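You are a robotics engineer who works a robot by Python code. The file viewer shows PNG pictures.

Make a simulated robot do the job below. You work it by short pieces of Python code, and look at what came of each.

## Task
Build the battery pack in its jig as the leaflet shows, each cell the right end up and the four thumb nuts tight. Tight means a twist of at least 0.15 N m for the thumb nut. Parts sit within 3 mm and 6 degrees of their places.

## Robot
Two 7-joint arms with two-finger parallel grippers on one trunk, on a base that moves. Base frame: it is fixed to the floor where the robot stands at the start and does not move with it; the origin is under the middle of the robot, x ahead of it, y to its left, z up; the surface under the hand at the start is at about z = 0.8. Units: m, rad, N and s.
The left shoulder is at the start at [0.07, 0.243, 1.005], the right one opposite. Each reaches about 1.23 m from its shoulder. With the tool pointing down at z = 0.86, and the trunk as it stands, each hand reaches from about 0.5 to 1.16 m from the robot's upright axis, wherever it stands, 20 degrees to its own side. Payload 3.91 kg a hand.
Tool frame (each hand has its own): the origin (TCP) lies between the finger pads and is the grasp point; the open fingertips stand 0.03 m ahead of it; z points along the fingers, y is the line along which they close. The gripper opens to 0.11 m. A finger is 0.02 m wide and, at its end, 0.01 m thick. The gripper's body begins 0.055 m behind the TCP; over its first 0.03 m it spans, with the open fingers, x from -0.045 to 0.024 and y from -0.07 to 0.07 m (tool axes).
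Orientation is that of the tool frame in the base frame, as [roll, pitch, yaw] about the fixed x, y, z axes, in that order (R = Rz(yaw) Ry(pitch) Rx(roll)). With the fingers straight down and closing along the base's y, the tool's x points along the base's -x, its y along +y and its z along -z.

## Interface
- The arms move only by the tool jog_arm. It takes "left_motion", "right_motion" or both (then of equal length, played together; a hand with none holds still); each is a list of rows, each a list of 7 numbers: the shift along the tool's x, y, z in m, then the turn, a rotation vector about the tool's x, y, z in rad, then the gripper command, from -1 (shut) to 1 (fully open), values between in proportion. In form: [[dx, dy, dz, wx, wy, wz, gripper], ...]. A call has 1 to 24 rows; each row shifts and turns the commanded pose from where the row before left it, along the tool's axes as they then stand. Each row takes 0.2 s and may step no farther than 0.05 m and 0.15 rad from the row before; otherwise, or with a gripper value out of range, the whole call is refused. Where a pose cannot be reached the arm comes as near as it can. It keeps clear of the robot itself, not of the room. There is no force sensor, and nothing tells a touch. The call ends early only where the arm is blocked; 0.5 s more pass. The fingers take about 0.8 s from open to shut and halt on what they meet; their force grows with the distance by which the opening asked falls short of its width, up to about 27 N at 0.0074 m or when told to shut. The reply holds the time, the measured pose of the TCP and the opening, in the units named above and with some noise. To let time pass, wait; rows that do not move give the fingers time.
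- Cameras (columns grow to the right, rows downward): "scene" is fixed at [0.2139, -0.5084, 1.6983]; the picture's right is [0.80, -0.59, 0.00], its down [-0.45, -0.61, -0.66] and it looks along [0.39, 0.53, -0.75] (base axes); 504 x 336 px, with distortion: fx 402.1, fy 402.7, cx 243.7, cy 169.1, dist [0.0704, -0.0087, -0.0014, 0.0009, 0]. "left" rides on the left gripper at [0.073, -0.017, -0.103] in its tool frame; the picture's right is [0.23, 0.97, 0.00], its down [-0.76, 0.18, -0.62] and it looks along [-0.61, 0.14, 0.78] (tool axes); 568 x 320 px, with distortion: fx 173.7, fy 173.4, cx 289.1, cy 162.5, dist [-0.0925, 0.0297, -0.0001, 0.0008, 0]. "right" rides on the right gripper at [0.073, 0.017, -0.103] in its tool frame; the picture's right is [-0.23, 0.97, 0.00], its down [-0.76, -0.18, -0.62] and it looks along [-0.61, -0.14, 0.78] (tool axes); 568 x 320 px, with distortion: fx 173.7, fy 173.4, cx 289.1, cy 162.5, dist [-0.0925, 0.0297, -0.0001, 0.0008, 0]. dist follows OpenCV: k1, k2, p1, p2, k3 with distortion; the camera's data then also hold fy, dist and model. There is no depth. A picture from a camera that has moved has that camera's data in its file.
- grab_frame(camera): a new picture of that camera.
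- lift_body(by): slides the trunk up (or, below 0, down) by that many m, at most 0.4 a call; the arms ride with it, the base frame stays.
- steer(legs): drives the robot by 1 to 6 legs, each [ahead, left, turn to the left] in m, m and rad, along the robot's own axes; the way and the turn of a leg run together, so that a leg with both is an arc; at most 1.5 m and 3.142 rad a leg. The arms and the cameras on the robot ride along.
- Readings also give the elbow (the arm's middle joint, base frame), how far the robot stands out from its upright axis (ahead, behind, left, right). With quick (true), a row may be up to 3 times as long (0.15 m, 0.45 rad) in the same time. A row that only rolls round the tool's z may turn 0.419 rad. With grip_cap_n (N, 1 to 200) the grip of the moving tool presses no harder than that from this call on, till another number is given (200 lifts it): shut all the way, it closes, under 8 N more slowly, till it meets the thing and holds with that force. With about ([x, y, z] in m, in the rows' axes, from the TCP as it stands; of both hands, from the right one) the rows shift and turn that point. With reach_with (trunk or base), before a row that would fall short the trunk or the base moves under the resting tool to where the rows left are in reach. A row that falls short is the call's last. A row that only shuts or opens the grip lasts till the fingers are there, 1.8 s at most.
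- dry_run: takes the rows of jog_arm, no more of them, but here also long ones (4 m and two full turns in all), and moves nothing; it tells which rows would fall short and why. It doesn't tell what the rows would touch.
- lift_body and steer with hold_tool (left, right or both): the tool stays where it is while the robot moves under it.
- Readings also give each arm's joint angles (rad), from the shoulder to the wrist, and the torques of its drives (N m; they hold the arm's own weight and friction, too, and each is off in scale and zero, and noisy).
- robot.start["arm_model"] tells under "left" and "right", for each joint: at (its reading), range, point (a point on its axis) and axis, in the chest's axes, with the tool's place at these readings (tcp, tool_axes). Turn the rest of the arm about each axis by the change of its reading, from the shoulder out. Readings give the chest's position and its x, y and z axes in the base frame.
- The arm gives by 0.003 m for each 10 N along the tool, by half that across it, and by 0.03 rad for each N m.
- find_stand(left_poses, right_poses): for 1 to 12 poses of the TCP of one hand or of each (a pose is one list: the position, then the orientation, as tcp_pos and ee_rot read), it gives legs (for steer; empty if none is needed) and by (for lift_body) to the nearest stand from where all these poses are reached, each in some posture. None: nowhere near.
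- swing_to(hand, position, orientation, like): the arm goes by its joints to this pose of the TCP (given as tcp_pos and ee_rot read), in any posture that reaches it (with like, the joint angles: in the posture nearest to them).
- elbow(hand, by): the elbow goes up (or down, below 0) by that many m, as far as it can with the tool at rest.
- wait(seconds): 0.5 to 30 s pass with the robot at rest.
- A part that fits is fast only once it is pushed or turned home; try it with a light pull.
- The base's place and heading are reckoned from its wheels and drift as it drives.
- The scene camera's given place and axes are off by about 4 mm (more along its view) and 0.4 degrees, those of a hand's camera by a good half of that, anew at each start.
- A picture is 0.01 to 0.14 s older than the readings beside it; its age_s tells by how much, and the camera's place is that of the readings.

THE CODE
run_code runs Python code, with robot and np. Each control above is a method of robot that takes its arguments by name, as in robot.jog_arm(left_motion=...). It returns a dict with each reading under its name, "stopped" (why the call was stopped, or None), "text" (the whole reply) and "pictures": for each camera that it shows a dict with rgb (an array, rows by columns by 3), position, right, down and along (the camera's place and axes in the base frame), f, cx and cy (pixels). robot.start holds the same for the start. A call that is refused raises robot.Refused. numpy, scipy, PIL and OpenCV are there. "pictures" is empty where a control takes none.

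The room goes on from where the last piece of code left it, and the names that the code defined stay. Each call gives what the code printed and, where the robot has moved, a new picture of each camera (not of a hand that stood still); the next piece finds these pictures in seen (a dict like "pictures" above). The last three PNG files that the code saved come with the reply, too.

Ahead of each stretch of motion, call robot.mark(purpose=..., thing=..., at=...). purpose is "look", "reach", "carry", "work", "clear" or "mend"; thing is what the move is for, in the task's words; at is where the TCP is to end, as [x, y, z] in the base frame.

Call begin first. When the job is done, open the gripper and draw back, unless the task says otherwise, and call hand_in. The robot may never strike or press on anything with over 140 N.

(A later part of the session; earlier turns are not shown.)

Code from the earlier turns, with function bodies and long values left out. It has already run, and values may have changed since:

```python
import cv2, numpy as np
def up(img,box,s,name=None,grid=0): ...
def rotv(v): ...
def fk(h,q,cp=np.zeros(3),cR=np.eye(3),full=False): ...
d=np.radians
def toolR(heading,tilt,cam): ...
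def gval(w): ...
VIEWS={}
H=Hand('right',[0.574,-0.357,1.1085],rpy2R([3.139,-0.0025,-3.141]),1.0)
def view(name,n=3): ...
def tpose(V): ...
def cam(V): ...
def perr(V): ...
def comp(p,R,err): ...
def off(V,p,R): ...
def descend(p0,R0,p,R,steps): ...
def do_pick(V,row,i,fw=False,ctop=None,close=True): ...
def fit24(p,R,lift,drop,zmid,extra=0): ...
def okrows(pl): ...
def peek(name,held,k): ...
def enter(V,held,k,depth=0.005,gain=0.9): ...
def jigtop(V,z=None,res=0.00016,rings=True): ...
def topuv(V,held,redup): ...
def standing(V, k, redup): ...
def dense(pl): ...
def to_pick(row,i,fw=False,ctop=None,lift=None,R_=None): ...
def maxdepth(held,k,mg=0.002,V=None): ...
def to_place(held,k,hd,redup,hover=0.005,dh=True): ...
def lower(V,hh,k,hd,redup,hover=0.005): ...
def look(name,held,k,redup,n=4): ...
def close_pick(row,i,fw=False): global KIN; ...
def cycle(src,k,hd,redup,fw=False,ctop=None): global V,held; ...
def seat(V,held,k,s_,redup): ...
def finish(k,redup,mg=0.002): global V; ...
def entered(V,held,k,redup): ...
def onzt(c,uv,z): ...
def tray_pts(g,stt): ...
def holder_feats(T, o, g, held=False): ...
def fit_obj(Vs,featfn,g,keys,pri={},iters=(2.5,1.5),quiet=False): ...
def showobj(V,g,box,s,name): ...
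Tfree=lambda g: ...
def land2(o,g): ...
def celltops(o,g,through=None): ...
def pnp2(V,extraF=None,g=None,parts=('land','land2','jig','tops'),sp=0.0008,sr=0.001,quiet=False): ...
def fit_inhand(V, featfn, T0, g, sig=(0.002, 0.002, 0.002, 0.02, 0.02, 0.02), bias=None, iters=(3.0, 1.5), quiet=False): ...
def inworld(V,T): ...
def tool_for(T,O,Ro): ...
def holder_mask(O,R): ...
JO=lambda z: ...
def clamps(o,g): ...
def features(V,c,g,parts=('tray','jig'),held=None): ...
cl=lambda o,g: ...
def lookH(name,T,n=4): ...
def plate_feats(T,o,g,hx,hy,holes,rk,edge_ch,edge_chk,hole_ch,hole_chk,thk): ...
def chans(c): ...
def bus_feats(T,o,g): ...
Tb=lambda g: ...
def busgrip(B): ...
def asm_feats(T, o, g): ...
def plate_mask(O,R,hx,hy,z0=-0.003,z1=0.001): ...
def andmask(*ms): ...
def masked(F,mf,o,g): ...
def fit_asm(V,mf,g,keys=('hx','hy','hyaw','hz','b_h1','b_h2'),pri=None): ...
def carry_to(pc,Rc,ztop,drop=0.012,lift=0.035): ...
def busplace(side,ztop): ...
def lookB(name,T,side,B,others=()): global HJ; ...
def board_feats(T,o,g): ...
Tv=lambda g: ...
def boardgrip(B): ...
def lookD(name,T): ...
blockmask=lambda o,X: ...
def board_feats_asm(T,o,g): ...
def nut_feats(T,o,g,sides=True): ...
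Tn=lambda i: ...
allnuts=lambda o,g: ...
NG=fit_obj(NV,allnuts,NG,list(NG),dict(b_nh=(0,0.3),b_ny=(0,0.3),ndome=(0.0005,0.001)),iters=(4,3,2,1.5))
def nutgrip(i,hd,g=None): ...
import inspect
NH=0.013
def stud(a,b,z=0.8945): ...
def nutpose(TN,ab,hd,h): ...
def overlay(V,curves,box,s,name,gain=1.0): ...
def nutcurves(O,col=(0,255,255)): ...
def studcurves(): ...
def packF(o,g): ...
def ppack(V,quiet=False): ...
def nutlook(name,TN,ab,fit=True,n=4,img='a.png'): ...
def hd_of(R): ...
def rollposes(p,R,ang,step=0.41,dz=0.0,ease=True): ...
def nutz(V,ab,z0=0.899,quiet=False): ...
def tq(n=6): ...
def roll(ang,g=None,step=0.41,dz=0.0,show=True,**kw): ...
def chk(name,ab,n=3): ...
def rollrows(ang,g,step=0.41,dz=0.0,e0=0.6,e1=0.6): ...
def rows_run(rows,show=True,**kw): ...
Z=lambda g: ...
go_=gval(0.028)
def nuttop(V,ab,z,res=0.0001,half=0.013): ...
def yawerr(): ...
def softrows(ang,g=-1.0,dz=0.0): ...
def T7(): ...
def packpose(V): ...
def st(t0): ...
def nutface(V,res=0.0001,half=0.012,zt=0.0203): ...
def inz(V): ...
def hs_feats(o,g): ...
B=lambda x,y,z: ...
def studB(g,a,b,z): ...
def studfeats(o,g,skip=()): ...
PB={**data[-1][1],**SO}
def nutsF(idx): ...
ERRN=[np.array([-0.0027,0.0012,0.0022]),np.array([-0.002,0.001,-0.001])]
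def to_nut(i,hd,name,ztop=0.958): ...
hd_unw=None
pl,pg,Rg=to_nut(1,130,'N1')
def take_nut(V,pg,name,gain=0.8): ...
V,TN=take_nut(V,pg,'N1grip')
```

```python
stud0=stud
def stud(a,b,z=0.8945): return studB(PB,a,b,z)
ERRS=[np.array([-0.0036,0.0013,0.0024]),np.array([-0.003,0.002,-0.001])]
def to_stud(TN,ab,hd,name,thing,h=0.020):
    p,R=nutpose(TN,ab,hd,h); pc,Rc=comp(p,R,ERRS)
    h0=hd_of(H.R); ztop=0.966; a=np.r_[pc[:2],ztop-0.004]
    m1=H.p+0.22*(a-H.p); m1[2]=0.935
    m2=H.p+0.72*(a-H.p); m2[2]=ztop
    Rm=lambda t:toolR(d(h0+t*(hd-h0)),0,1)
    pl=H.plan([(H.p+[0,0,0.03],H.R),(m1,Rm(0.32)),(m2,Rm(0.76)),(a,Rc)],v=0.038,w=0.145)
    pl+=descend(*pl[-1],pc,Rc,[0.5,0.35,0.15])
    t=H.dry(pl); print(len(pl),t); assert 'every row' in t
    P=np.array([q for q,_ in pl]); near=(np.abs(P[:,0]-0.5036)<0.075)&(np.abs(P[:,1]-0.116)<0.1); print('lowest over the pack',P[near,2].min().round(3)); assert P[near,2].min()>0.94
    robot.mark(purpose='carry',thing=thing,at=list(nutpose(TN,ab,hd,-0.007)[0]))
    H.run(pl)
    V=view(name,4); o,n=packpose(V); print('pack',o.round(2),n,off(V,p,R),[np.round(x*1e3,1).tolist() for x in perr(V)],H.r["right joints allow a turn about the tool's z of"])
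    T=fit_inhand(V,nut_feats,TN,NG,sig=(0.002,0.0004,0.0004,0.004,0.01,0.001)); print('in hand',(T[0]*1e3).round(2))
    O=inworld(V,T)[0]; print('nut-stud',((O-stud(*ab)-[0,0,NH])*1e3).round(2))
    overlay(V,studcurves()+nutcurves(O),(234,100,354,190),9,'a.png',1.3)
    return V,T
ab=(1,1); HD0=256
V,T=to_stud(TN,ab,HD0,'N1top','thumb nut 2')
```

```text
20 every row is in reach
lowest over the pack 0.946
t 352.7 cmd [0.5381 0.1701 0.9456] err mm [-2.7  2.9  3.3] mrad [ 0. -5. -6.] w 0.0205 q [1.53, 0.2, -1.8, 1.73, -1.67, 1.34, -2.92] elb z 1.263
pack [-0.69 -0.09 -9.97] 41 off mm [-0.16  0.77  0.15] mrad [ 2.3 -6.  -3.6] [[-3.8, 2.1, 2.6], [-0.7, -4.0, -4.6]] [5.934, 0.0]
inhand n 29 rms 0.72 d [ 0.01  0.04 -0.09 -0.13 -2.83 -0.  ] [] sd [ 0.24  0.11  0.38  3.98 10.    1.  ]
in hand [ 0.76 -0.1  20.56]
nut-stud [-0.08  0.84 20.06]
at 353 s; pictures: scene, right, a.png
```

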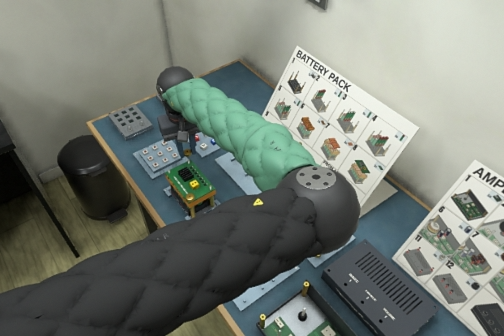

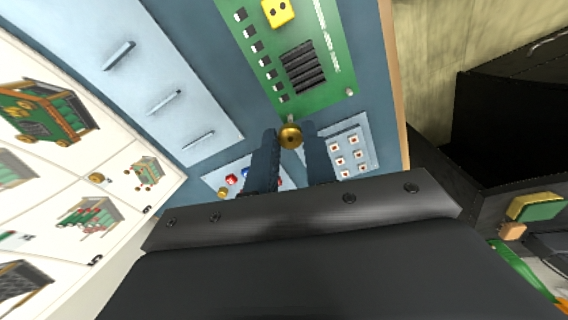

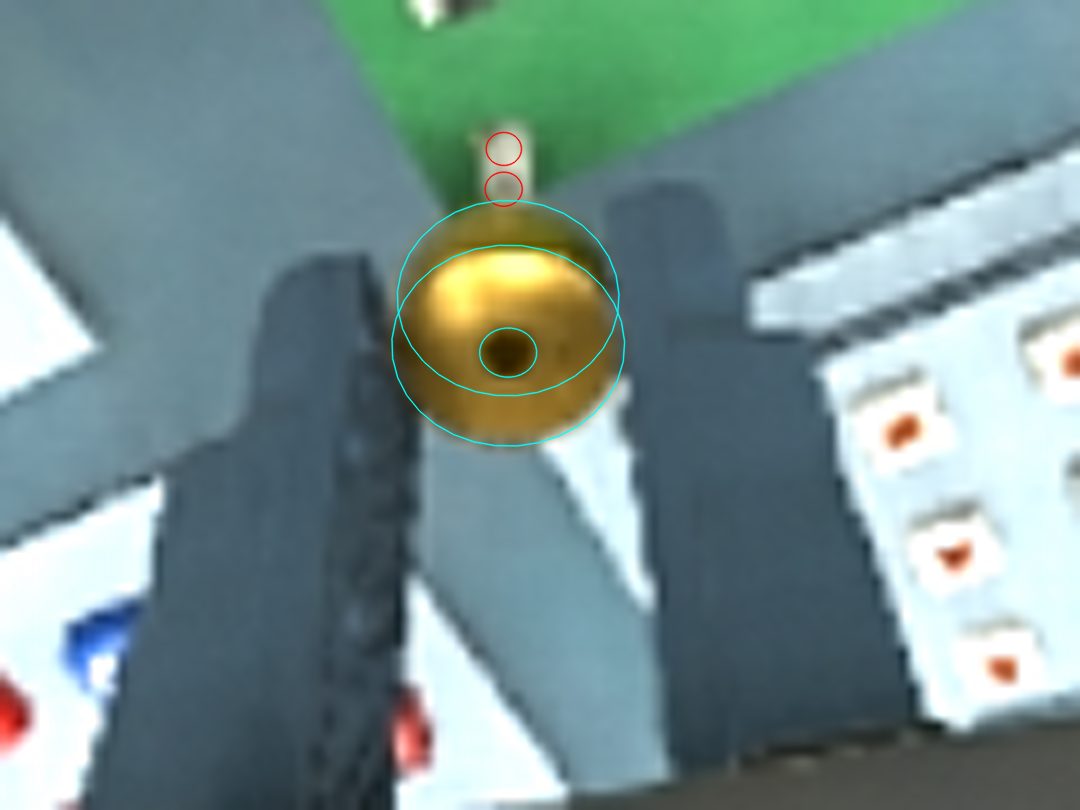

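```python
def ppack(V,quiet=False):
    V['maskfn']=blockmask; pnp2(V,packF,PB,parts=('land','land2','clamps'),quiet=quiet)
def lower_nut(V,TN,ab,hd,name):
    e1=perr(V); e=[0.7*e1[0]+0.3*ERRS[0],0.5*e1[1]+0.5*ERRS[1]]
    p,R=nutpose(TN,ab,hd,0.002); pc,Rc=comp(p,R,e)
    H.run(descend(H.p,H.R,pc,Rc,[0.008,0.007,0.003]))
    return nutlook(name,TN,ab,fit=False)[0]
TN=(np.array([0.00075,-0.00015,0.0205]),TN[1]); HD0=253
V=lower_nut(V,TN,ab,HD0,'N1hov')
```

```text
t 353.7 cmd [0.5383 0.1696 0.9275] err mm [-3.7  1.2  2.1] mrad [-1. -3. -6.] w 0.0205 q [1.51, 0.2, -1.81, 1.71, -1.68, 1.33, -2.88] elb z 1.2515
pnp n 196 rms 0.51 e [-0.35 -0.09 -0.51 -0.18 -0.03  0.83] sd [0.09 0.14 0.12] err [[-3.3, 0.5, 2.1], [-2.7, -2.0, -5.4]]
inhand [ 0.75 -0.15 20.5 ] nut bottom - stud tip [ 0.48 -1.39  1.63] tq [47.83, 0.28, 19.38, 0.93, 0.14, 0.14, -0.04]
at 354 s; pictures: scene, right, a.png
```

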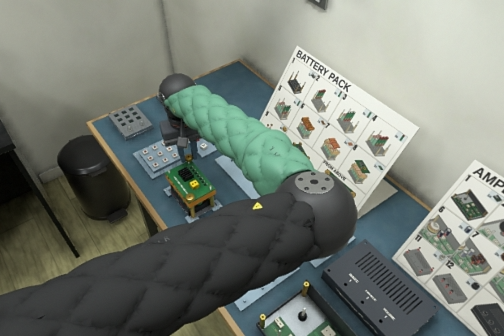

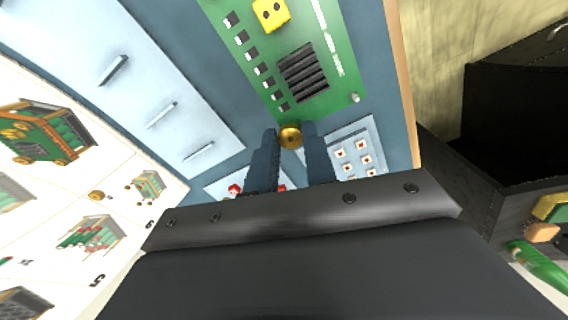

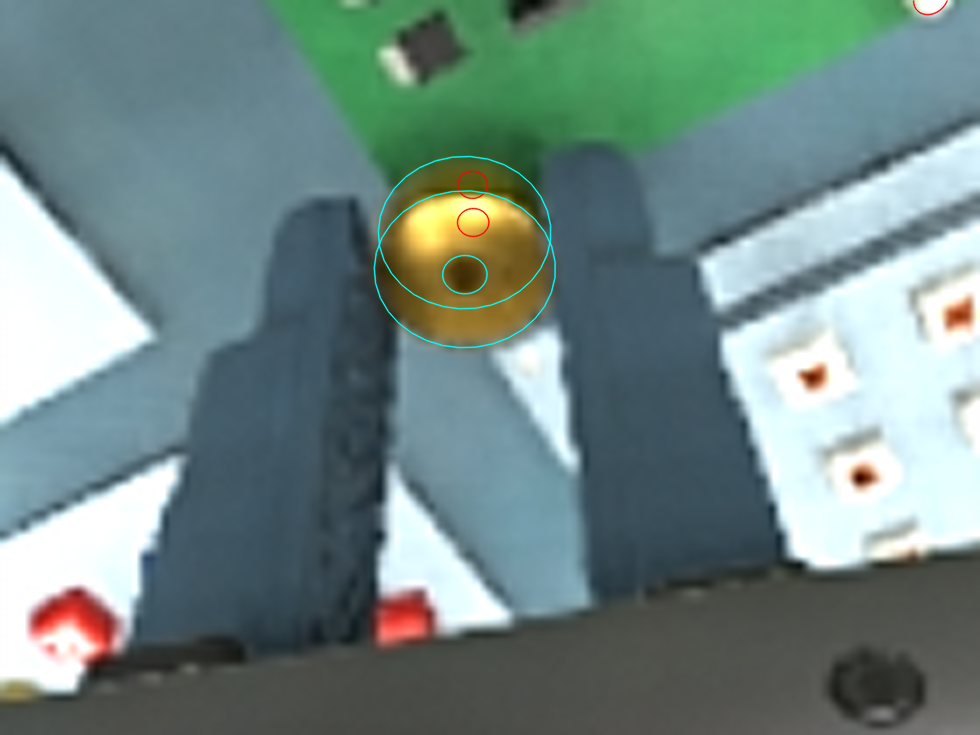

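```python
def enter_nut(V,TN,ab,name,depth=0.004,gain=0.85):
    o=V['O']-stud(*ab)-[0,0,NH]
    a=H.p+[-gain*o[0],-gain*o[1],-max(0,o[2]-0.0012)]
    H.run([(a,H.R)]+descend(a,H.R,a-[0,0,min(o[2],0.0012)+depth],H.R,[0.8,1.2,1.2]))
    return nutlook(name,TN,ab)
V,T=enter_nut(V,TN,ab,'N1in')
```

```text
t 354.9 cmd [0.5379 0.1708 0.9219] err mm [-4.1  0.   2.9] mrad [-3. -2. -6.] w 0.0205 q [1.5, 0.2, -1.82, 1.71, -1.69, 1.32, -2.88] elb z 1.2489
pnp n 192 rms 0.49 e [-0.14  0.47  0.09 -0.09 -0.59  1.14] sd [0.09 0.14 0.12] err [[-4.2, 0.9, 2.9], [-3.8, -2.0, -5.3]]
inhand [ 0.74 -0.06 20.51] nut bottom - stud tip [-0.96  0.22 -3.27] tq [48.34, -1.15, 19.52, 0.7, 0.22, -0.02, 0.05]
at 355 s; pictures: scene, right, a.png
```

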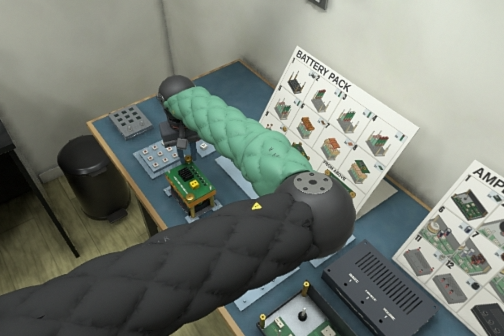

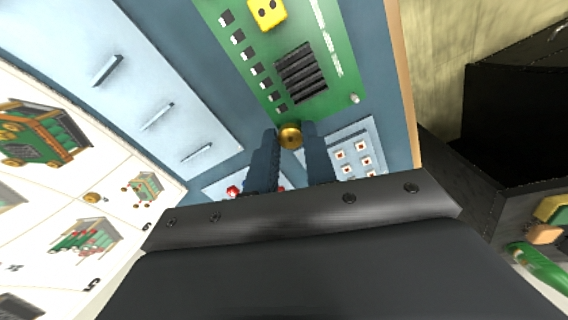

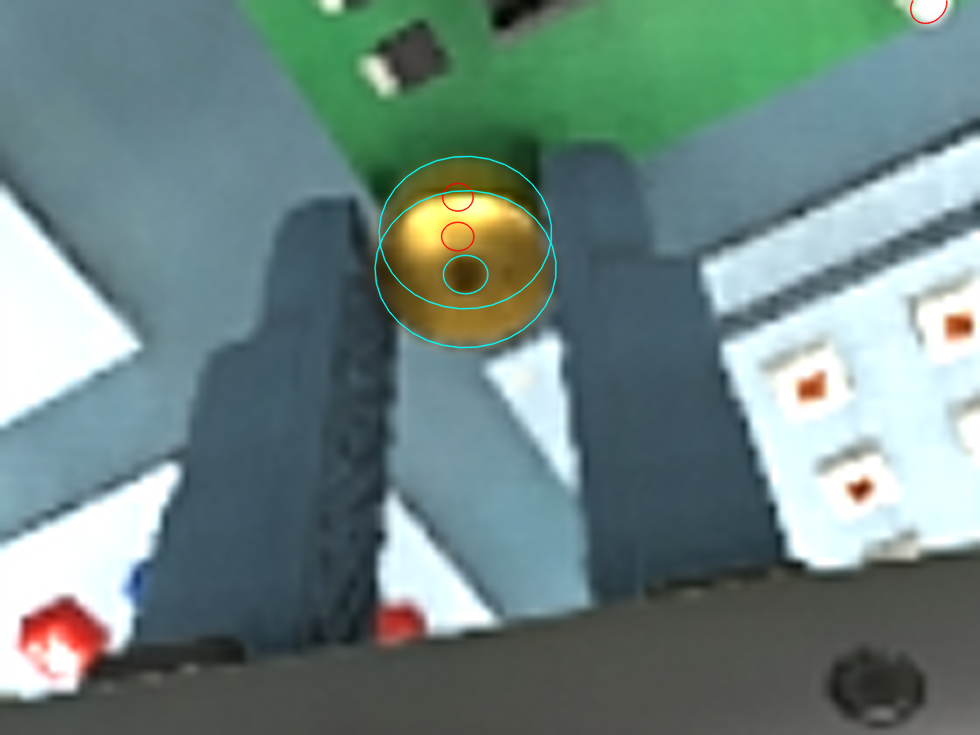

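```python
def to_thread(V,TN,ab,name,target=-0.0079,gain=0.6):
    o=V['O']-stud(*ab)-[0,0,NH]; dz=target-o[2]
    a=H.p+[-gain*o[0],-gain*o[1],dz/3]
    H.run([(a,H.R)]+descend(a,H.R,a+[0,0,2*dz/3],H.R,[1,1]))
    return nutlook(name,TN,ab)
V,T=to_thread(V,TN,ab,'N1in2')
```

```text
t 355.6 cmd [0.5385 0.1706 0.9172] err mm [-3.2  0.9  4.4] mrad [-6.  1. -5.] w 0.0205 q [1.5, 0.19, -1.82, 1.7, -1.69, 1.32, -2.88] elb z 1.2463
pnp n 186 rms 0.39 e [-0.97  0.93 -0.15  0.84 -0.96  1.1 ] sd [0.09 0.15 0.12] err [[-4.3, 0.8, 4.3], [-6.3, 0.2, -6.0]]
inhand [ 1.030e+00 -2.000e-02  2.061e+01] nut bottom - stud tip [-0.62 -0.34 -6.62] tq [46.68, -1.45, 19.25, -1.59, -0.73, -0.76, -0.02]
at 356 s; pictures: scene, right, a.png
```

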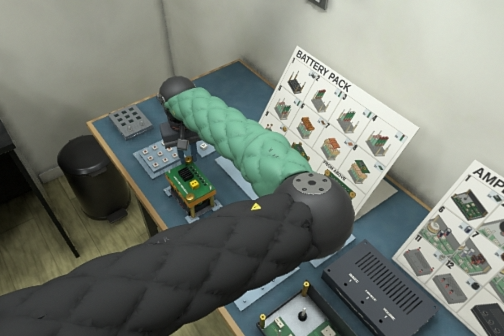

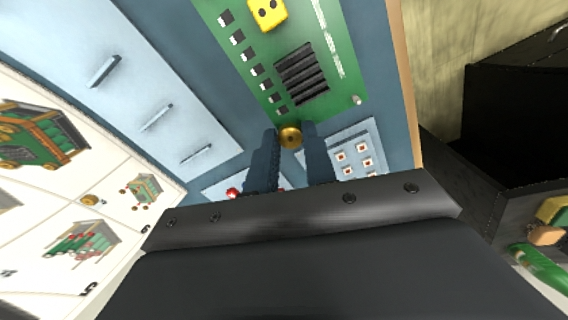

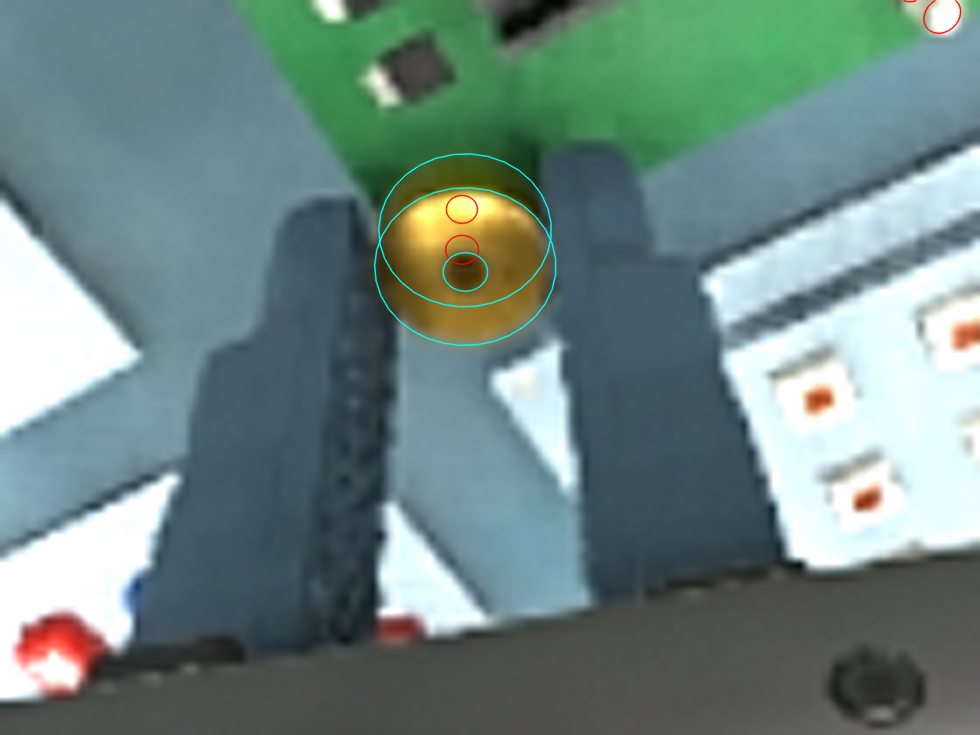

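```python
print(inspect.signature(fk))
def Jof(r):
    q=np.array(r['right_joint angles']); cp=np.array(r['chest position']); cR=np.array(r['chest axes']).T
    p,R,pts,axs=fk('right',q,cp,cR,True); pn=p+R@[0,0,0.025]
    return np.cross(axs,pn-pts),axs,pts,p,R
def force(r,r0):
    J,axs,pts,p,R=Jof(r); dt=np.array(r['right_joint torques'])-np.array(r0['right_joint torques'])
    w=1/np.array([0.5,0.6,0.4,0.25,0.08,0.08,1e3]); return -np.linalg.lstsq(J*w[:,None],dt*w,rcond=None)[0]
print(force(VIEWS['N1in2']['r'],VIEWS['N1hov']['r']).round(1),force(VIEWS['N1in']['r'],VIEWS['N1hov']['r']).round(1),force(VIEWS['N0in4']['r'],VIEWS['N0hov']['r']).round(1))
print(Jof(H.r)[3],H.r['right_tcp_pos'])
```

```text
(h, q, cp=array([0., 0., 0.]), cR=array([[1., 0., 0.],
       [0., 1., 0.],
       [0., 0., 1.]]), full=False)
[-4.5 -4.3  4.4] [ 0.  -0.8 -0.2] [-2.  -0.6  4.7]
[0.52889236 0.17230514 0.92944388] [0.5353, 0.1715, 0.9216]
at 356 s; pictures: none, as the robot has not moved
```

```python
def stroke_rows(ang,c=(0,0),shift=(0,0,0),dz=0.0,g=-1.0,tail=(0.25,0.08)):
    # clockwise turn about the point c (tool x,y); shift (base frame) goes in during the first rows
    rest=ang-sum(tail); n=max(1,int(np.ceil(rest/0.415+0.4))); w=np.ones(n); w[0]=0.6 if n>1 else 1
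    A=list(rest*w/w.sum())+list(tail); rows=[]; R=H.R.copy(); c=np.array([c[0],c[1],0.])
    for k,a in enumerate(A):
        t=c-rotv([0,0,a])@c+R.T@(np.array(shift)*(0.5 if k<2 else 0)+[0,0,dz*a/ang])
        rows.append([*map(float,t),0,0,float(a),float(g)]); R=R@rotv([0,0,a])
    return rows
def back_rows(ang,pend,g,lift=0.0):
    # counter-clockwise return to the commanded point pend; with lift the tips pass over the heat sink
    n=int(np.ceil(ang/0.415+0.95)); w=np.ones(n); w[0]=0.45; w[-1]=0.6; A=list(-ang*w/w.sum())
    base=[H.p+(pend-H.p)*(k+1)/n for k in range(n)]
    if lift:
        hz=np.ones(n); hz[-3:]=[0.75,0.3,0]; base=[b+[0,0,lift*h] for b,h in zip(base,hz)]
        A=[0.0]+A; base=[H.p+[0,0,lift*0.9]]+base
    rows=[]; p=H.p.copy(); R=H.R.copy()
    for a,b in zip(A,base):
        rows.append([*map(float,R.T@(b-p)),0,0,float(a),float(g)]); p=b; R=R@rotv([0,0,a])
    return rows
robot.mark(purpose='work',thing='thumb nut 2',at=list(stud(*ab,0.918)))
ANG=5.8; TOT=0
t0=H.r['time_s']; rows_run(stroke_rows(ANG,(0.0009,-0.0001),(-0.0006,-0.0006,0))); st(t0); TOT+=ANG
V=chk('N1s1',ab)
up(V['rgb']*1.1,(224,90,364,200),6,'a.png')
```

```text
t 359.2 cmd [0.5374 0.17   0.9172] err mm [-3.4  3.1  4.1] mrad [  8.   1. -11.] w 0.0193 q [1.18, 0.22, -1.45, 1.71, -1.96, 1.64, 2.84] elb z 1.0947
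dt 3.6 hd -79.2 T7 -0.20 yaw 11.5 w 0.0193 z 0.9213 [45.75, 1.45, 18.04, 3.73, -0.45, 1.27, -0.2] 2.84
pnp n 162 rms 0.58 e [-0.47 -0.06 -0.17  0.33 -0.26  2.24] sd [0.09 0.16 0.12] err [[-3.5, 2.0, 3.5], [7.9, 1.7, -9.0]]
nut top z 0.8992 lateral -0.07 mm n 24 tcp z 0.9208
hd -79 tcp-stud [-0.6  1.4] tq [45.75, 1.45, 18.04, 3.73, -0.45, 1.27, -0.2] [0.349, -5.76]
at 359 s; pictures: scene, right, a.png
```

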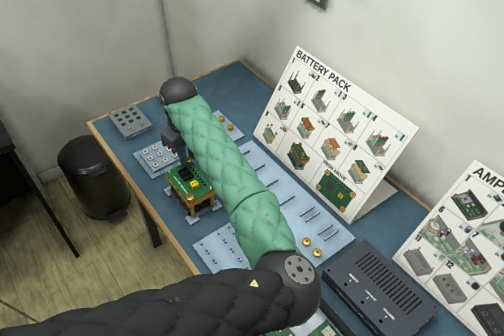

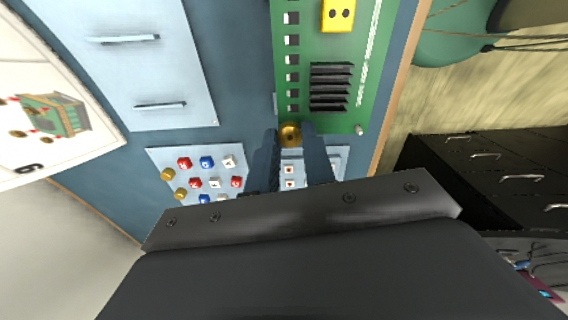

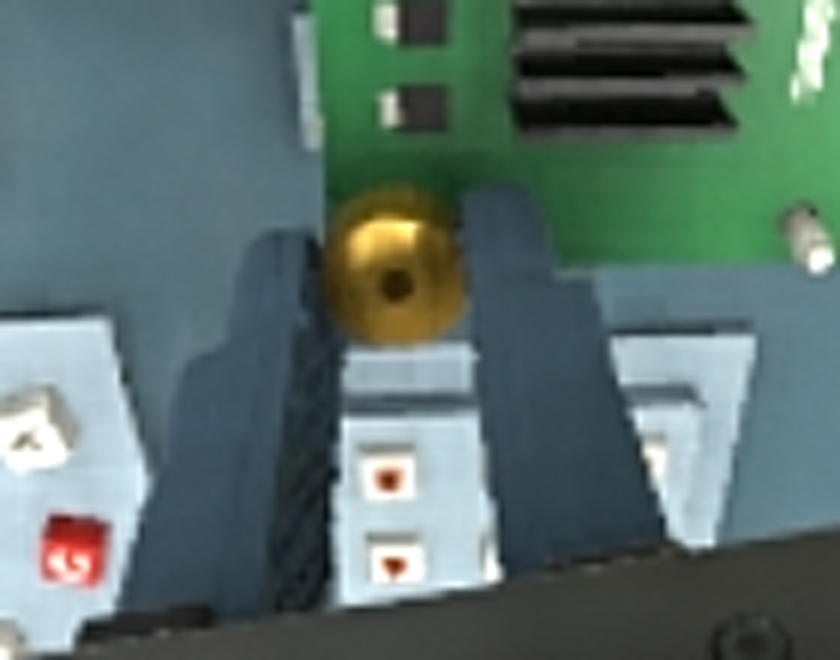

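```python
gl=gval(0.030)
def rewind(pend,ab,name,lift,g,ang=None):
    rows=Z(g)+back_rows(ANG if ang is None else ang,np.array(pend),g,lift)
    t0=H.r['time_s']; rows_run(rows,show=False); st(t0)
    V=view(name,3); ppack(V,True); V['nz']=nutz(V,ab,0.899)
    T=fit_inhand(V,lambda T,o,g:nut_feats(T,o,g),(np.array([0,0,tpose(V)[0][2]-V['nz']+0.0003]),TN[1]),NG,sig=(0.001,0.002,0.0005,0.002,0.002,0.001),quiet=True)
    V['c']=T[0]; print('nut in tool',(T[0]*1e3).round(2),'tcp-stud',((tpose(V)[0]-stud(*ab))[:2]*1e3).round(1),'err',(perr(V)[0]*1e3).round(1),H.r["right joints allow a turn about the tool's z of"])
    return V
V=rewind([0.5377,0.1695,0.918],ab,'N1b1',0.011,gl)
overlay(V,studcurves()+nutcurves(np.r_[stud(*ab)[:2],V['nz']]),(224,90,364,200),7,'a.png',1.2)
```

```text
Traceback (most recent call last):
  File "code160", line 9, in <module>
    V=rewind([0.5377,0.1695,0.918],ab,'N1b1',0.011,gl)
  File "code160", line 4, in rewind
    t0=H.r['time_s']; rows_run(rows,show=False); st(t0)
                      ~~~~~~~~^^^^^^^^^^^^^^^^^
  File "code124", line 6, in rows_run
    r=robot.jog_arm(right_motion=rows,**kw)
Refused: row 15 steps farther than a row can; nothing moved
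at 359 s; pictures: scene
```

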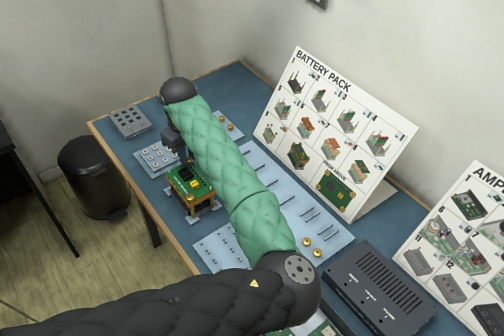

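```python
def back_rows(ang,pend,g,lift=0.0):
    tail=[0.148,0.09] if lift else [0.25]; head=[0.06,0.25] if lift else [0.25]
    rest=ang-sum(tail)-sum(head); n=int(np.ceil(rest/0.415)); A=[-a for a in head+[rest/n]*n+tail]; n=len(A)
    base=[H.p+(pend-H.p)*(k+1)/n for k in range(n)]
    if lift:
        hz=np.ones(n); hz[-2:]=[0.42,0]; base=[b+[0,0,lift*h] for b,h in zip(base,hz)]
    rows=[]; p=H.p.copy(); R=H.R.copy()
    for a,b in zip(A,base):
        rows.append([*map(float,R.T@(b-p)),0,0,float(a),float(g)]); p=b; R=R@rotv([0,0,a])
    return rows
V=rewind([0.5377,0.1695,0.918],ab,'N1b1',0.011,gl)
overlay(V,studcurves()+nutcurves(np.r_[stud(*ab)[:2],V['nz']]),(224,90,364,200),7,'a.png',1.2)
```

```text
dt 4.4 hd -106.8 T7 0.02 yaw 2.3 w 0.0295 z 0.9214 [47.88, -0.58, 19.39, 1.34, 0.09, 0.13, 0.02] -2.885
nut top z 0.8990 lateral -0.36 mm n 34 tcp z 0.9204
nut in tool [ 0.43  0.63 21.42] tcp-stud [0.5 0.5] err [-2.7  1.6  2.4] [6.109, 0.0]
at 364 s; pictures: scene, right, a.png
```

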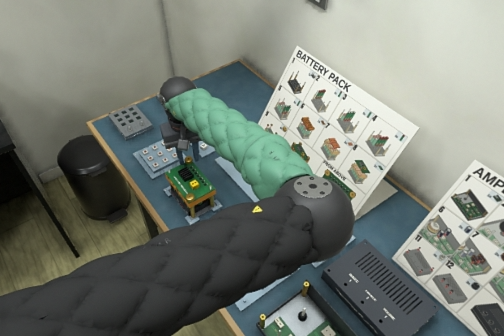

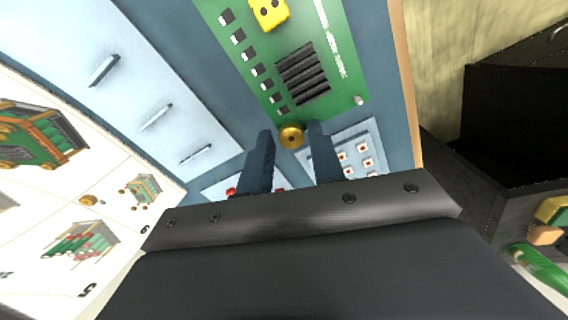

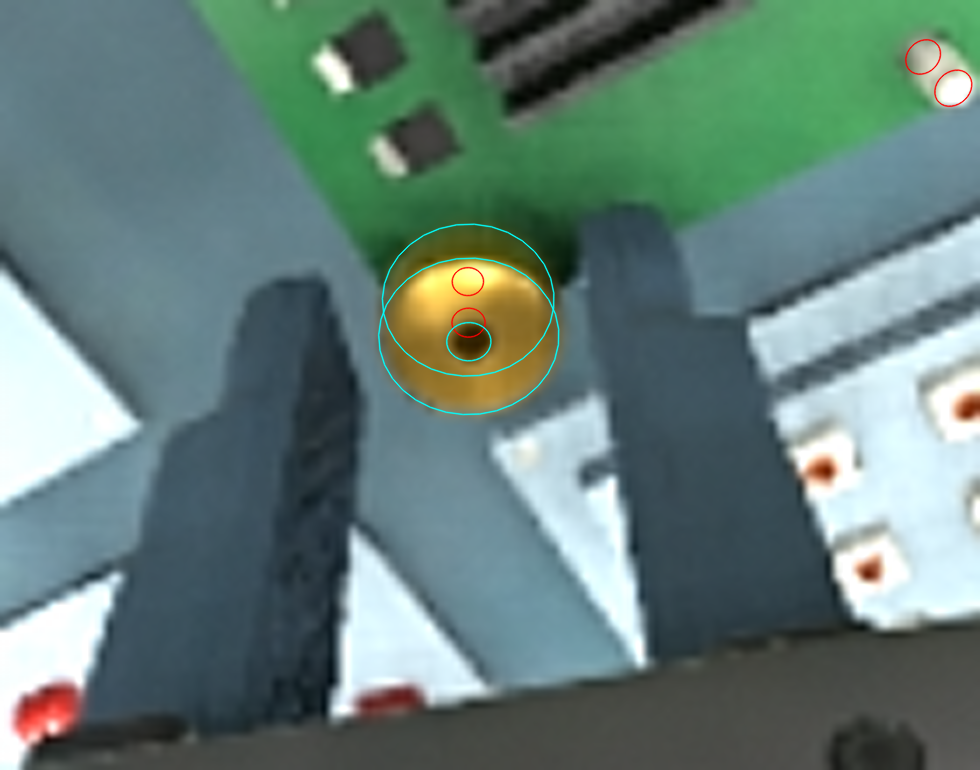

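```python
def close_stroke(V,ang,dz=-0.0010,tail=(0.25,0.08)):
    global TOT
    c=V['c']; s=np.array([0.5*c[0],0.5*(c[1]+0.00015),0.])
    rows=[[float(s[0]),float(s[1]),0,0,0,0,-1.0]]+Z(-1)
    t0=H.r['time_s']; rows_run(rows+stroke_rows(ang,(0.5*c[0],-0.00015),(0,0,0),dz,tail=tail),show=False); st(t0); TOT+=ang
    return s
def cycle(V,ab,name,lift,g,znut):
    p0=H.p.copy(); R0=H.R.copy(); s=close_stroke(V,ANG)
    W=view(name+'s',2); ppack(W,True); print('  nut in hand',inz(W),'turns %.2f'%(TOT/2/np.pi))
    pend=p0+R0@s; pend[2]=znut+0.021-0.0025
    return rewind(pend,ab,name+'b',lift,g)
V=cycle(V,ab,'N1c2',0.011,gl,0.8987)
V=cycle(V,ab,'N1c3',0.0115,gl,0.8981)
overlay(V,studcurves()+nutcurves(np.r_[stud(*ab)[:2],V['nz']]),(224,90,364,200),7,'a.png',1.2)
```

```text
dt 4.4 hd -79.2 T7 -0.01 yaw 3.5 w 0.0208 z 0.9216 [41.87, -2.99, 16.07, 6.36, 0.74, 0.7, -0.01] 2.827
  nut in hand [ 0.3  -0.34 21.59] turns 1.85
dt 4.5 hd -106.8 T7 0.14 yaw 1.3 w 0.0296 z 0.9201 [47.77, 0.27, 18.75, 0.62, 0.15, 0.26, 0.14] -2.883
nut top z 0.8983 lateral -0.31 mm n 27 tcp z 0.9199
nut in tool [-0.92 -1.81 21.42] tcp-stud [-2.3 -0.3] err [-5.1  1.   2.7] [6.109, 0.0]
dt 4.3 hd -79.2 T7 -0.11 yaw -2.5 w 0.0195 z 0.9193 [42.53, -3.29, 16.64, 4.63, -0.12, -0.05, -0.11] 2.813
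  nut in hand [ 0.3  -0.29 20.86] turns 2.77
dt 4.3 hd -106.8 T7 -0.02 yaw -2.7 w 0.0297 z 0.9181 [46.81, -0.19, 18.97, 1.58, 0.1, 0.08, -0.02] -2.894
nut top z 0.8977 lateral -0.34 mm n 32 tcp z 0.9184
nut in tool [ 0.22  0.12 20.7 ] tcp-stud [-0.1  0.4] err [-3.8  1.4  1.8] [6.283, 0.0]
at 381 s; pictures: scene, a.png
```

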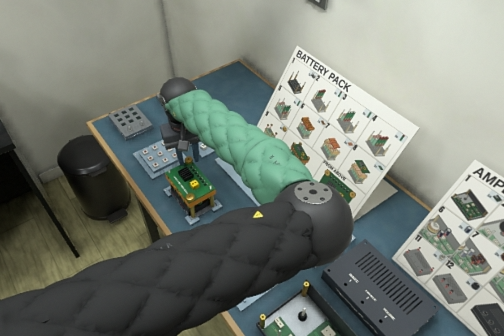

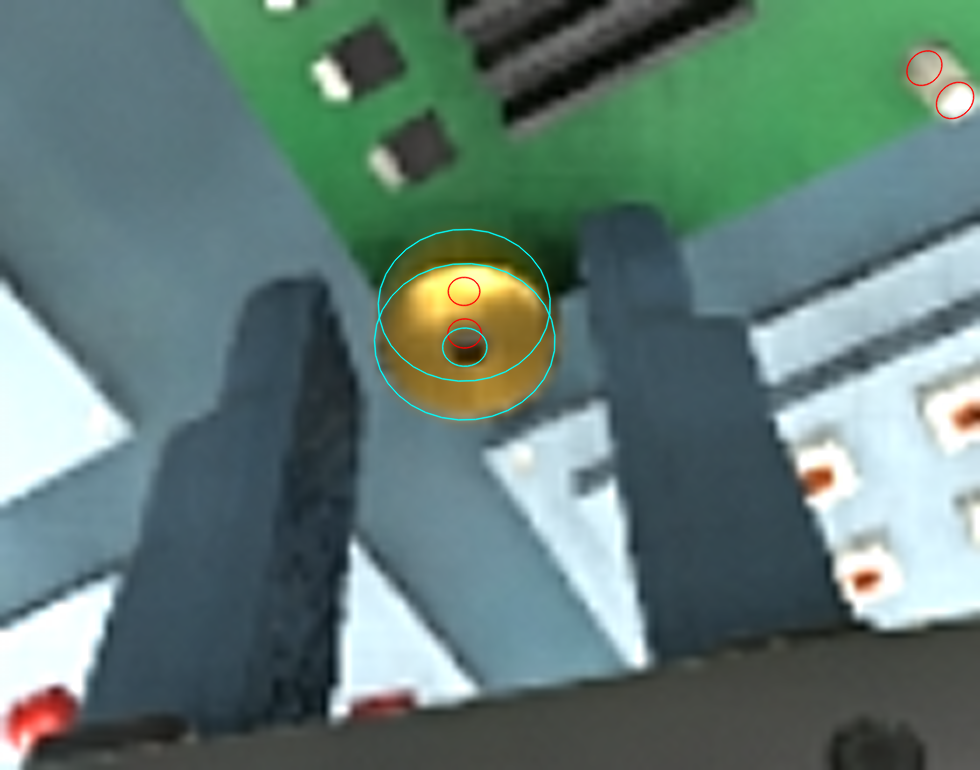

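```python
V=cycle(V,ab,'N1c4',0.012,gl,0.8975)
overlay(V,[],(224,90,364,200),7,'a.png',1.2)
```

```text
dt 4.3 hd -79.2 T7 -0.07 yaw 0.5 w 0.0195 z 0.9175 [44.76, 1.65, 17.7, 4.6, -0.4, 0.95, -0.07] 2.801
  nut in hand [ 0.3  -0.34 22.16] turns 3.69
dt 4.7 hd -106.8 T7 -0.01 yaw -4.7 w 0.0293 z 0.9173 [47.95, -0.41, 19.34, 1.61, 0.06, 0.21, -0.01] -2.894
nut top z 0.8971 lateral -0.59 mm n 25 tcp z 0.9168
nut in tool [-0.1  -0.88 19.68] tcp-stud [-1.4  0.5] err [-4.9  1.6  0.8] [6.283, 0.0]
at 390 s; pictures: scene, a.png
```

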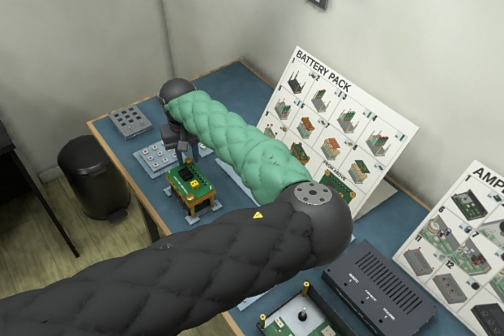

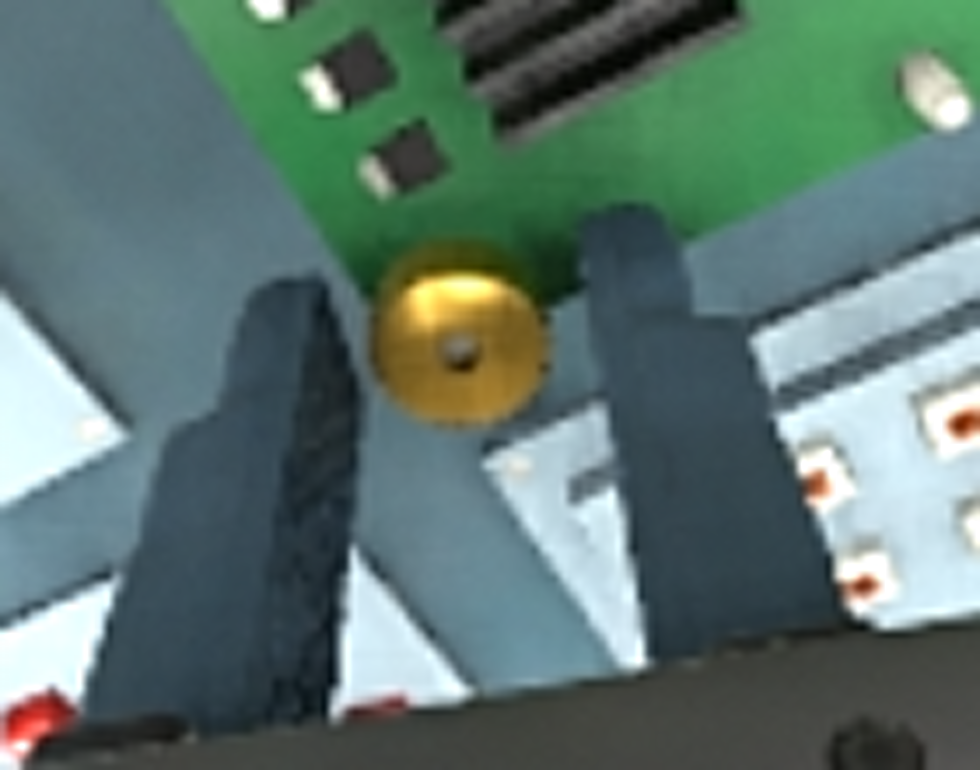

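```python
def close_stroke(V,ang,dz=-0.0010,tail=(0.25,0.08),ztool=None):
    global TOT
    c=V['c']; s=np.array([0.5*c[0],0.5*(c[1]+0.00015),0. if ztool is None else min(0.0,c[2]-ztool)])
    rows=[[float(s[0]),float(s[1]),float(s[2]),0,0,0,-1.0 if s[2]>-0.0008 else H.g]]+Z(-1)
    t0=H.r['time_s']; rows_run(rows+stroke_rows(ang,(0.5*c[0],-0.00015),(0,0,0),dz,tail=tail),show=False); st(t0); TOT+=ang
    return s
p0=H.p.copy(); R0=H.R.copy()
s=close_stroke(V,5.9,-0.0012,(0.22,0.09,0.03),0.0216)
W=view('N1s5',3); print(packpose(W),inz(W),'turns %.2f'%(TOT/2/np.pi),H.r["right joints allow a turn about the tool's z of"]); nutz(W,ab,0.897)
up(W['rgb']*1.1,(224,90,364,200),6,'a.png')
```

```text
dt 4.2 hd -84.9 T7 -0.16 yaw -3.5 w 0.0213 z 0.9195 [44.63, -3.96, 18.3, 5.62, -0.55, -0.87, -0.16] 2.882
(array([ -0.34716657,   0.11155475, -11.38732873]), np.int64(32)) [ 3.000e-01 -1.000e-02  1.977e+01] turns 4.63 [0.349, -5.934]
nut top z 0.8976 lateral 0.00 mm n 17 tcp z 0.9186
at 394 s; pictures: scene, right, a.png
```

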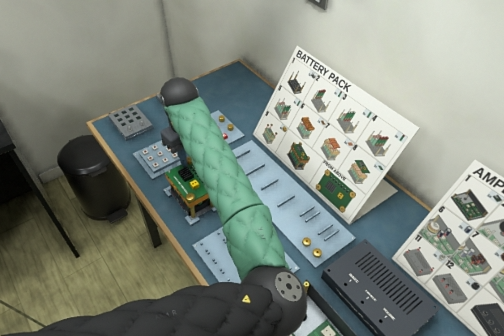

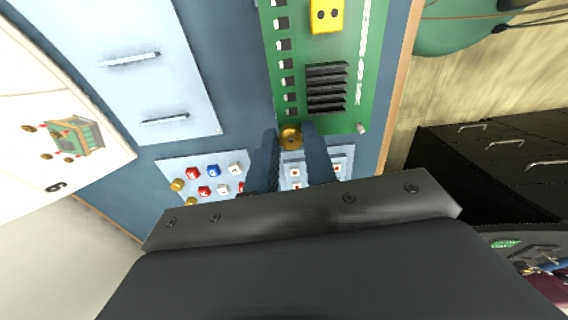

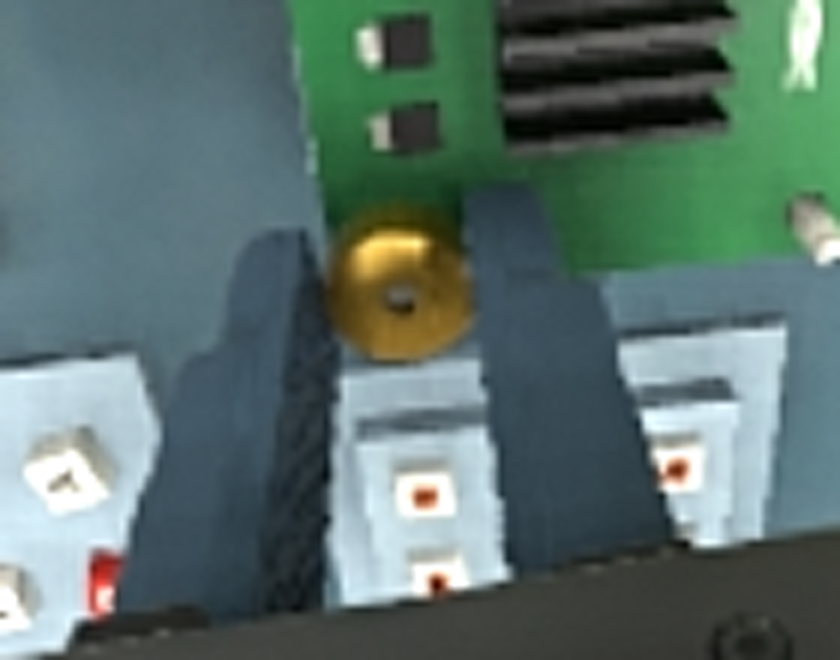

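```python
for k in range(3):
    t0=H.r['time_s']
    rows_run([[0,0,0,0,0,0.08,-1.0],[0,0,0,0,0,0.02,-1.0]],show=False); st(t0); TOT+=0.1
    print(H.r["right joints allow a turn about the tool's z of"])
    if H.r["right joints allow a turn about the tool's z of"][0]<0.1: break
```

```text
dt 0.6 hd -90.6 T7 -0.10 yaw -1.5 w 0.0208 z 0.9195 [45.23, -2.84, 17.94, 6.03, -0.49, -0.38, -0.1] 2.979
[0.175, -5.934]
dt 0.7 hd -96.3 T7 -0.15 yaw 1.5 w 0.0205 z 0.9195 [43.37, -2.86, 16.88, 7.68, -0.29, 0.23, -0.15] 3.033
[0.175, -6.109]
dt 0.9 hd -102.1 T7 -0.13 yaw 3.5 w 0.0196 z 0.9194 [41.44, -5.65, 15.42, 9.15, -0.43, 0.1, -0.13] 3.033
[0.0, -6.283]
at 396 s; pictures: scene, right
```

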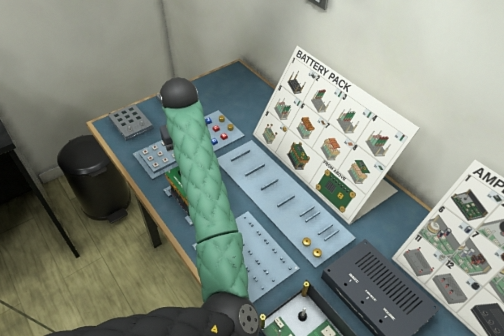

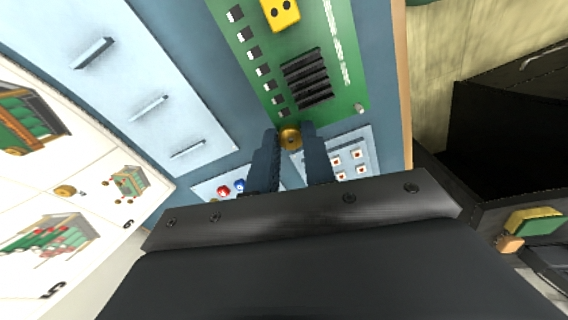

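```python
print(H.r['right_elbow'],H.r['right_joint angles'])
pend=p0+R0@s; pend[2]=0.9170
V=rewind(pend,ab,'N1b5',0.012,gl,d(120))
up(V['rgb']*1.1,(224,90,364,200),6,'a.png')
```

```text
[0.3502, -0.2736, 0.9524] [0.852, 0.113, -1.07, 1.702, -2.297, 1.957, 3.033]
dt 2.5 hd 17.9 T7 0.02 yaw -6.1 w 0.0299 z 0.9176 [44.43, -3.01, 17.76, 6.75, 0.14, 0.17, 0.02] 1.103
nut top z 0.8963 lateral 0.06 mm n 35 tcp z 0.9174
nut in tool [-0.42 -0.3  21.06] tcp-stud [0.6 0. ] err [-3.3  1.2  0.4] [2.094, -4.189]
at 399 s; pictures: scene, right, a.png
```

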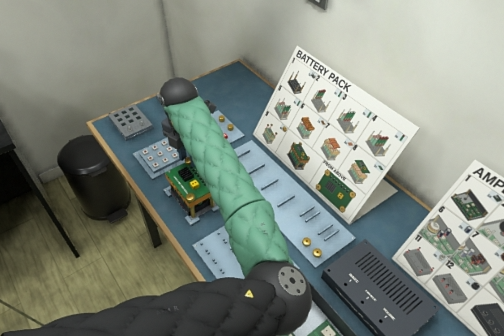

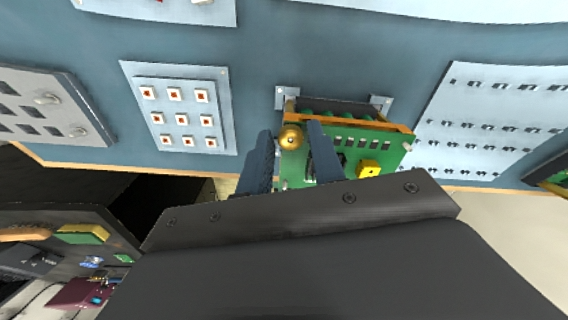

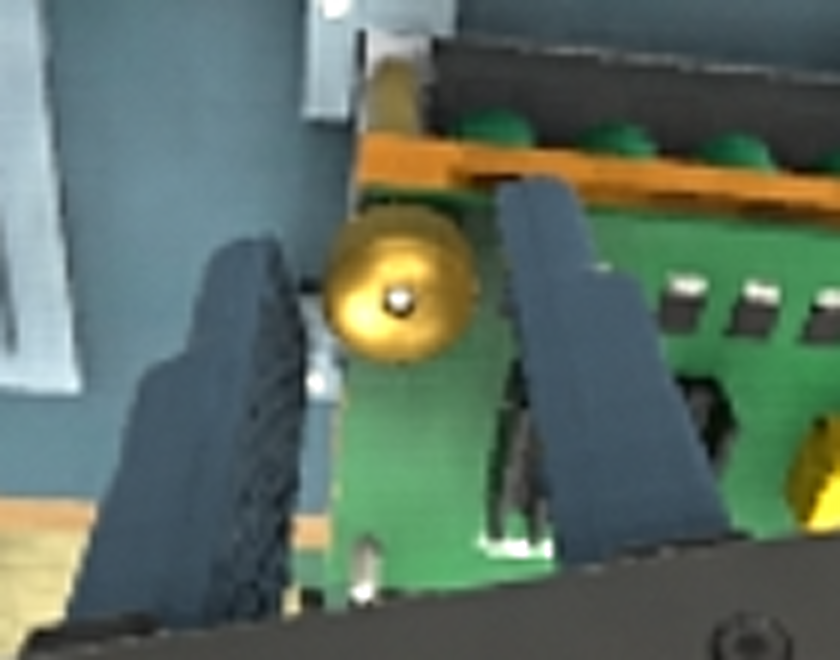

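```python
t0=H.r['time_s']; rows_run(Z(-1),show=False); st(t0)
for k in range(4):
    t0=H.r['time_s']
    rows_run([[0,0,0,0,0,0.085,-1.0],[0,0,0,0,0,0.02,-1.0]],show=False); st(t0)
    if T7()>0.14 and H.r['right_grip_width']>0.0201: break
```

```text
dt 0.6 hd 17.9 T7 -0.01 yaw -6.1 w 0.0204 z 0.9162 [46.65, -3.02, 18.8, 6.62, -0.15, 0.24, -0.01] 1.101
dt 0.7 hd 11.9 T7 -0.06 yaw -8.1 w 0.0207 z 0.9170 [45.56, -1.99, 18.43, 7.29, 0.11, 0.7, -0.06] 1.199
dt 0.6 hd 5.9 T7 -0.05 yaw -10.1 w 0.0208 z 0.9173 [46.25, -1.89, 18.54, 6.39, -0.03, 0.66, -0.05] 1.302
dt 0.6 hd -0.1 T7 -0.07 yaw -11.1 w 0.0207 z 0.9174 [46.28, -0.55, 18.81, 5.52, -0.59, 0.77, -0.07] 1.396
dt 0.6 hd -6.1 T7 -0.22 yaw -4.1 w 0.0205 z 0.9170 [45.4, -1.68, 18.05, 7.41, 0.21, 0.79, -0.22] 1.503
at 402 s; pictures: scene, right
```

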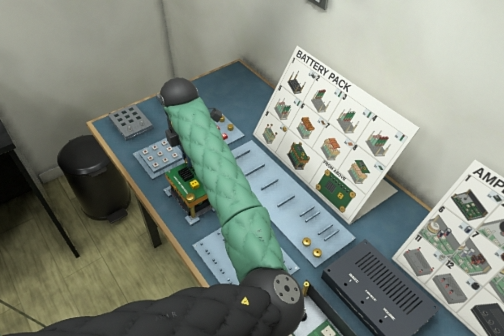

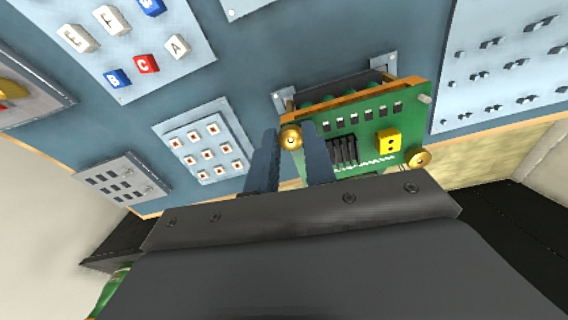

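```python
t0=H.r['time_s']
rows_run([[0,0,0,0,0,a,-1.0] for a in (0.25,0.35,0.3,0.15,0.07,0.03)],show=False); st(t0)
for k in range(3):
    if T7()>0.12 and H.r['right_grip_width']>0.0201: break
    t0=H.r['time_s']
    rows_run([[0,0,0,0,0,0.085,-1.0],[0,0,0,0,0,0.02,-1.0]],show=False); st(t0)
print(H.r['right_elbow'])
```

```text
dt 1.4 hd -72.0 T7 0.07 yaw -12.1 w 0.0205 z 0.9175 [44.1, -4.75, 17.49, 6.56, -0.47, -0.63, 0.07] 2.618
dt 0.6 hd -78.0 T7 0.03 yaw -7.1 w 0.0206 z 0.9175 [44.17, -3.92, 17.57, 6.59, -0.4, -0.5, 0.03] 2.719
dt 0.5 hd -84.1 T7 0.05 yaw -11.1 w 0.0207 z 0.9176 [42.89, -3.13, 16.52, 7.3, -0.32, -0.11, 0.05] 2.815
dt 0.8 hd -90.1 T7 -0.20 yaw -4.1 w 0.0206 z 0.9177 [43.96, -6.59, 16.76, 8.96, 0.49, -0.3, -0.2] 2.916
[0.3854, -0.3021, 1.0029]
at 405 s; pictures: scene, right
```

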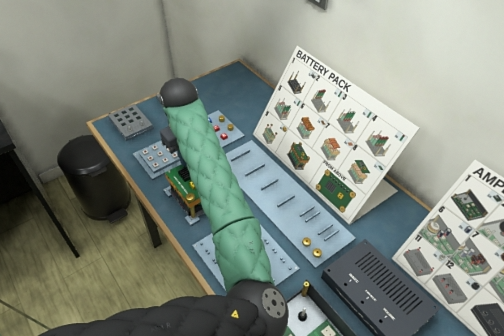

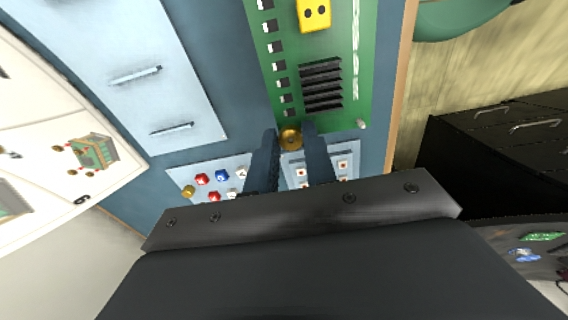

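```python
robot.mark(purpose='clear',thing='thumb nut 2',at=list(H.p+[0,0,0.03]))
rows_run(Z(go_)+[[0,0,-0.014,0,0,-0.05,go_],[0,0,-0.016,0,0,-0.14,go_]])
print(H.r['right_elbow'])
H.r=robot.elbow(hand='right',by=0.18); H.show(); print(H.r['stopped'],H.r['right_elbow'])
V=view('N1rel',4); o,n=packpose(V); print(o,n)
up(V['rgb']*1.1,(200,0,420,180),4.5,'a.png')
```

```text
t 407.0 cmd [0.5384 0.1694 0.947 ] err mm [-2.6  0.9  1. ] mrad [-5. -1.  5.] w 0.028 q [1.03, 0.18, -1.24, 1.72, -2.09, 1.84, 2.76] elb z 1.0301
[0.4007, -0.2983, 1.0301]
t 408.8 cmd [0.5384 0.1694 0.947 ] err mm [-2.6  0.7  0.6] mrad [-5. -1.  3.] w 0.028 q [1.43, 0.22, -1.69, 1.72, -1.74, 1.45, 2.9] elb z 1.2153
None [0.4596, -0.3213, 1.2153]
[ -0.36264111  -0.09186956 -10.20467811] 34
at 409 s; pictures: scene, right, a.png
```

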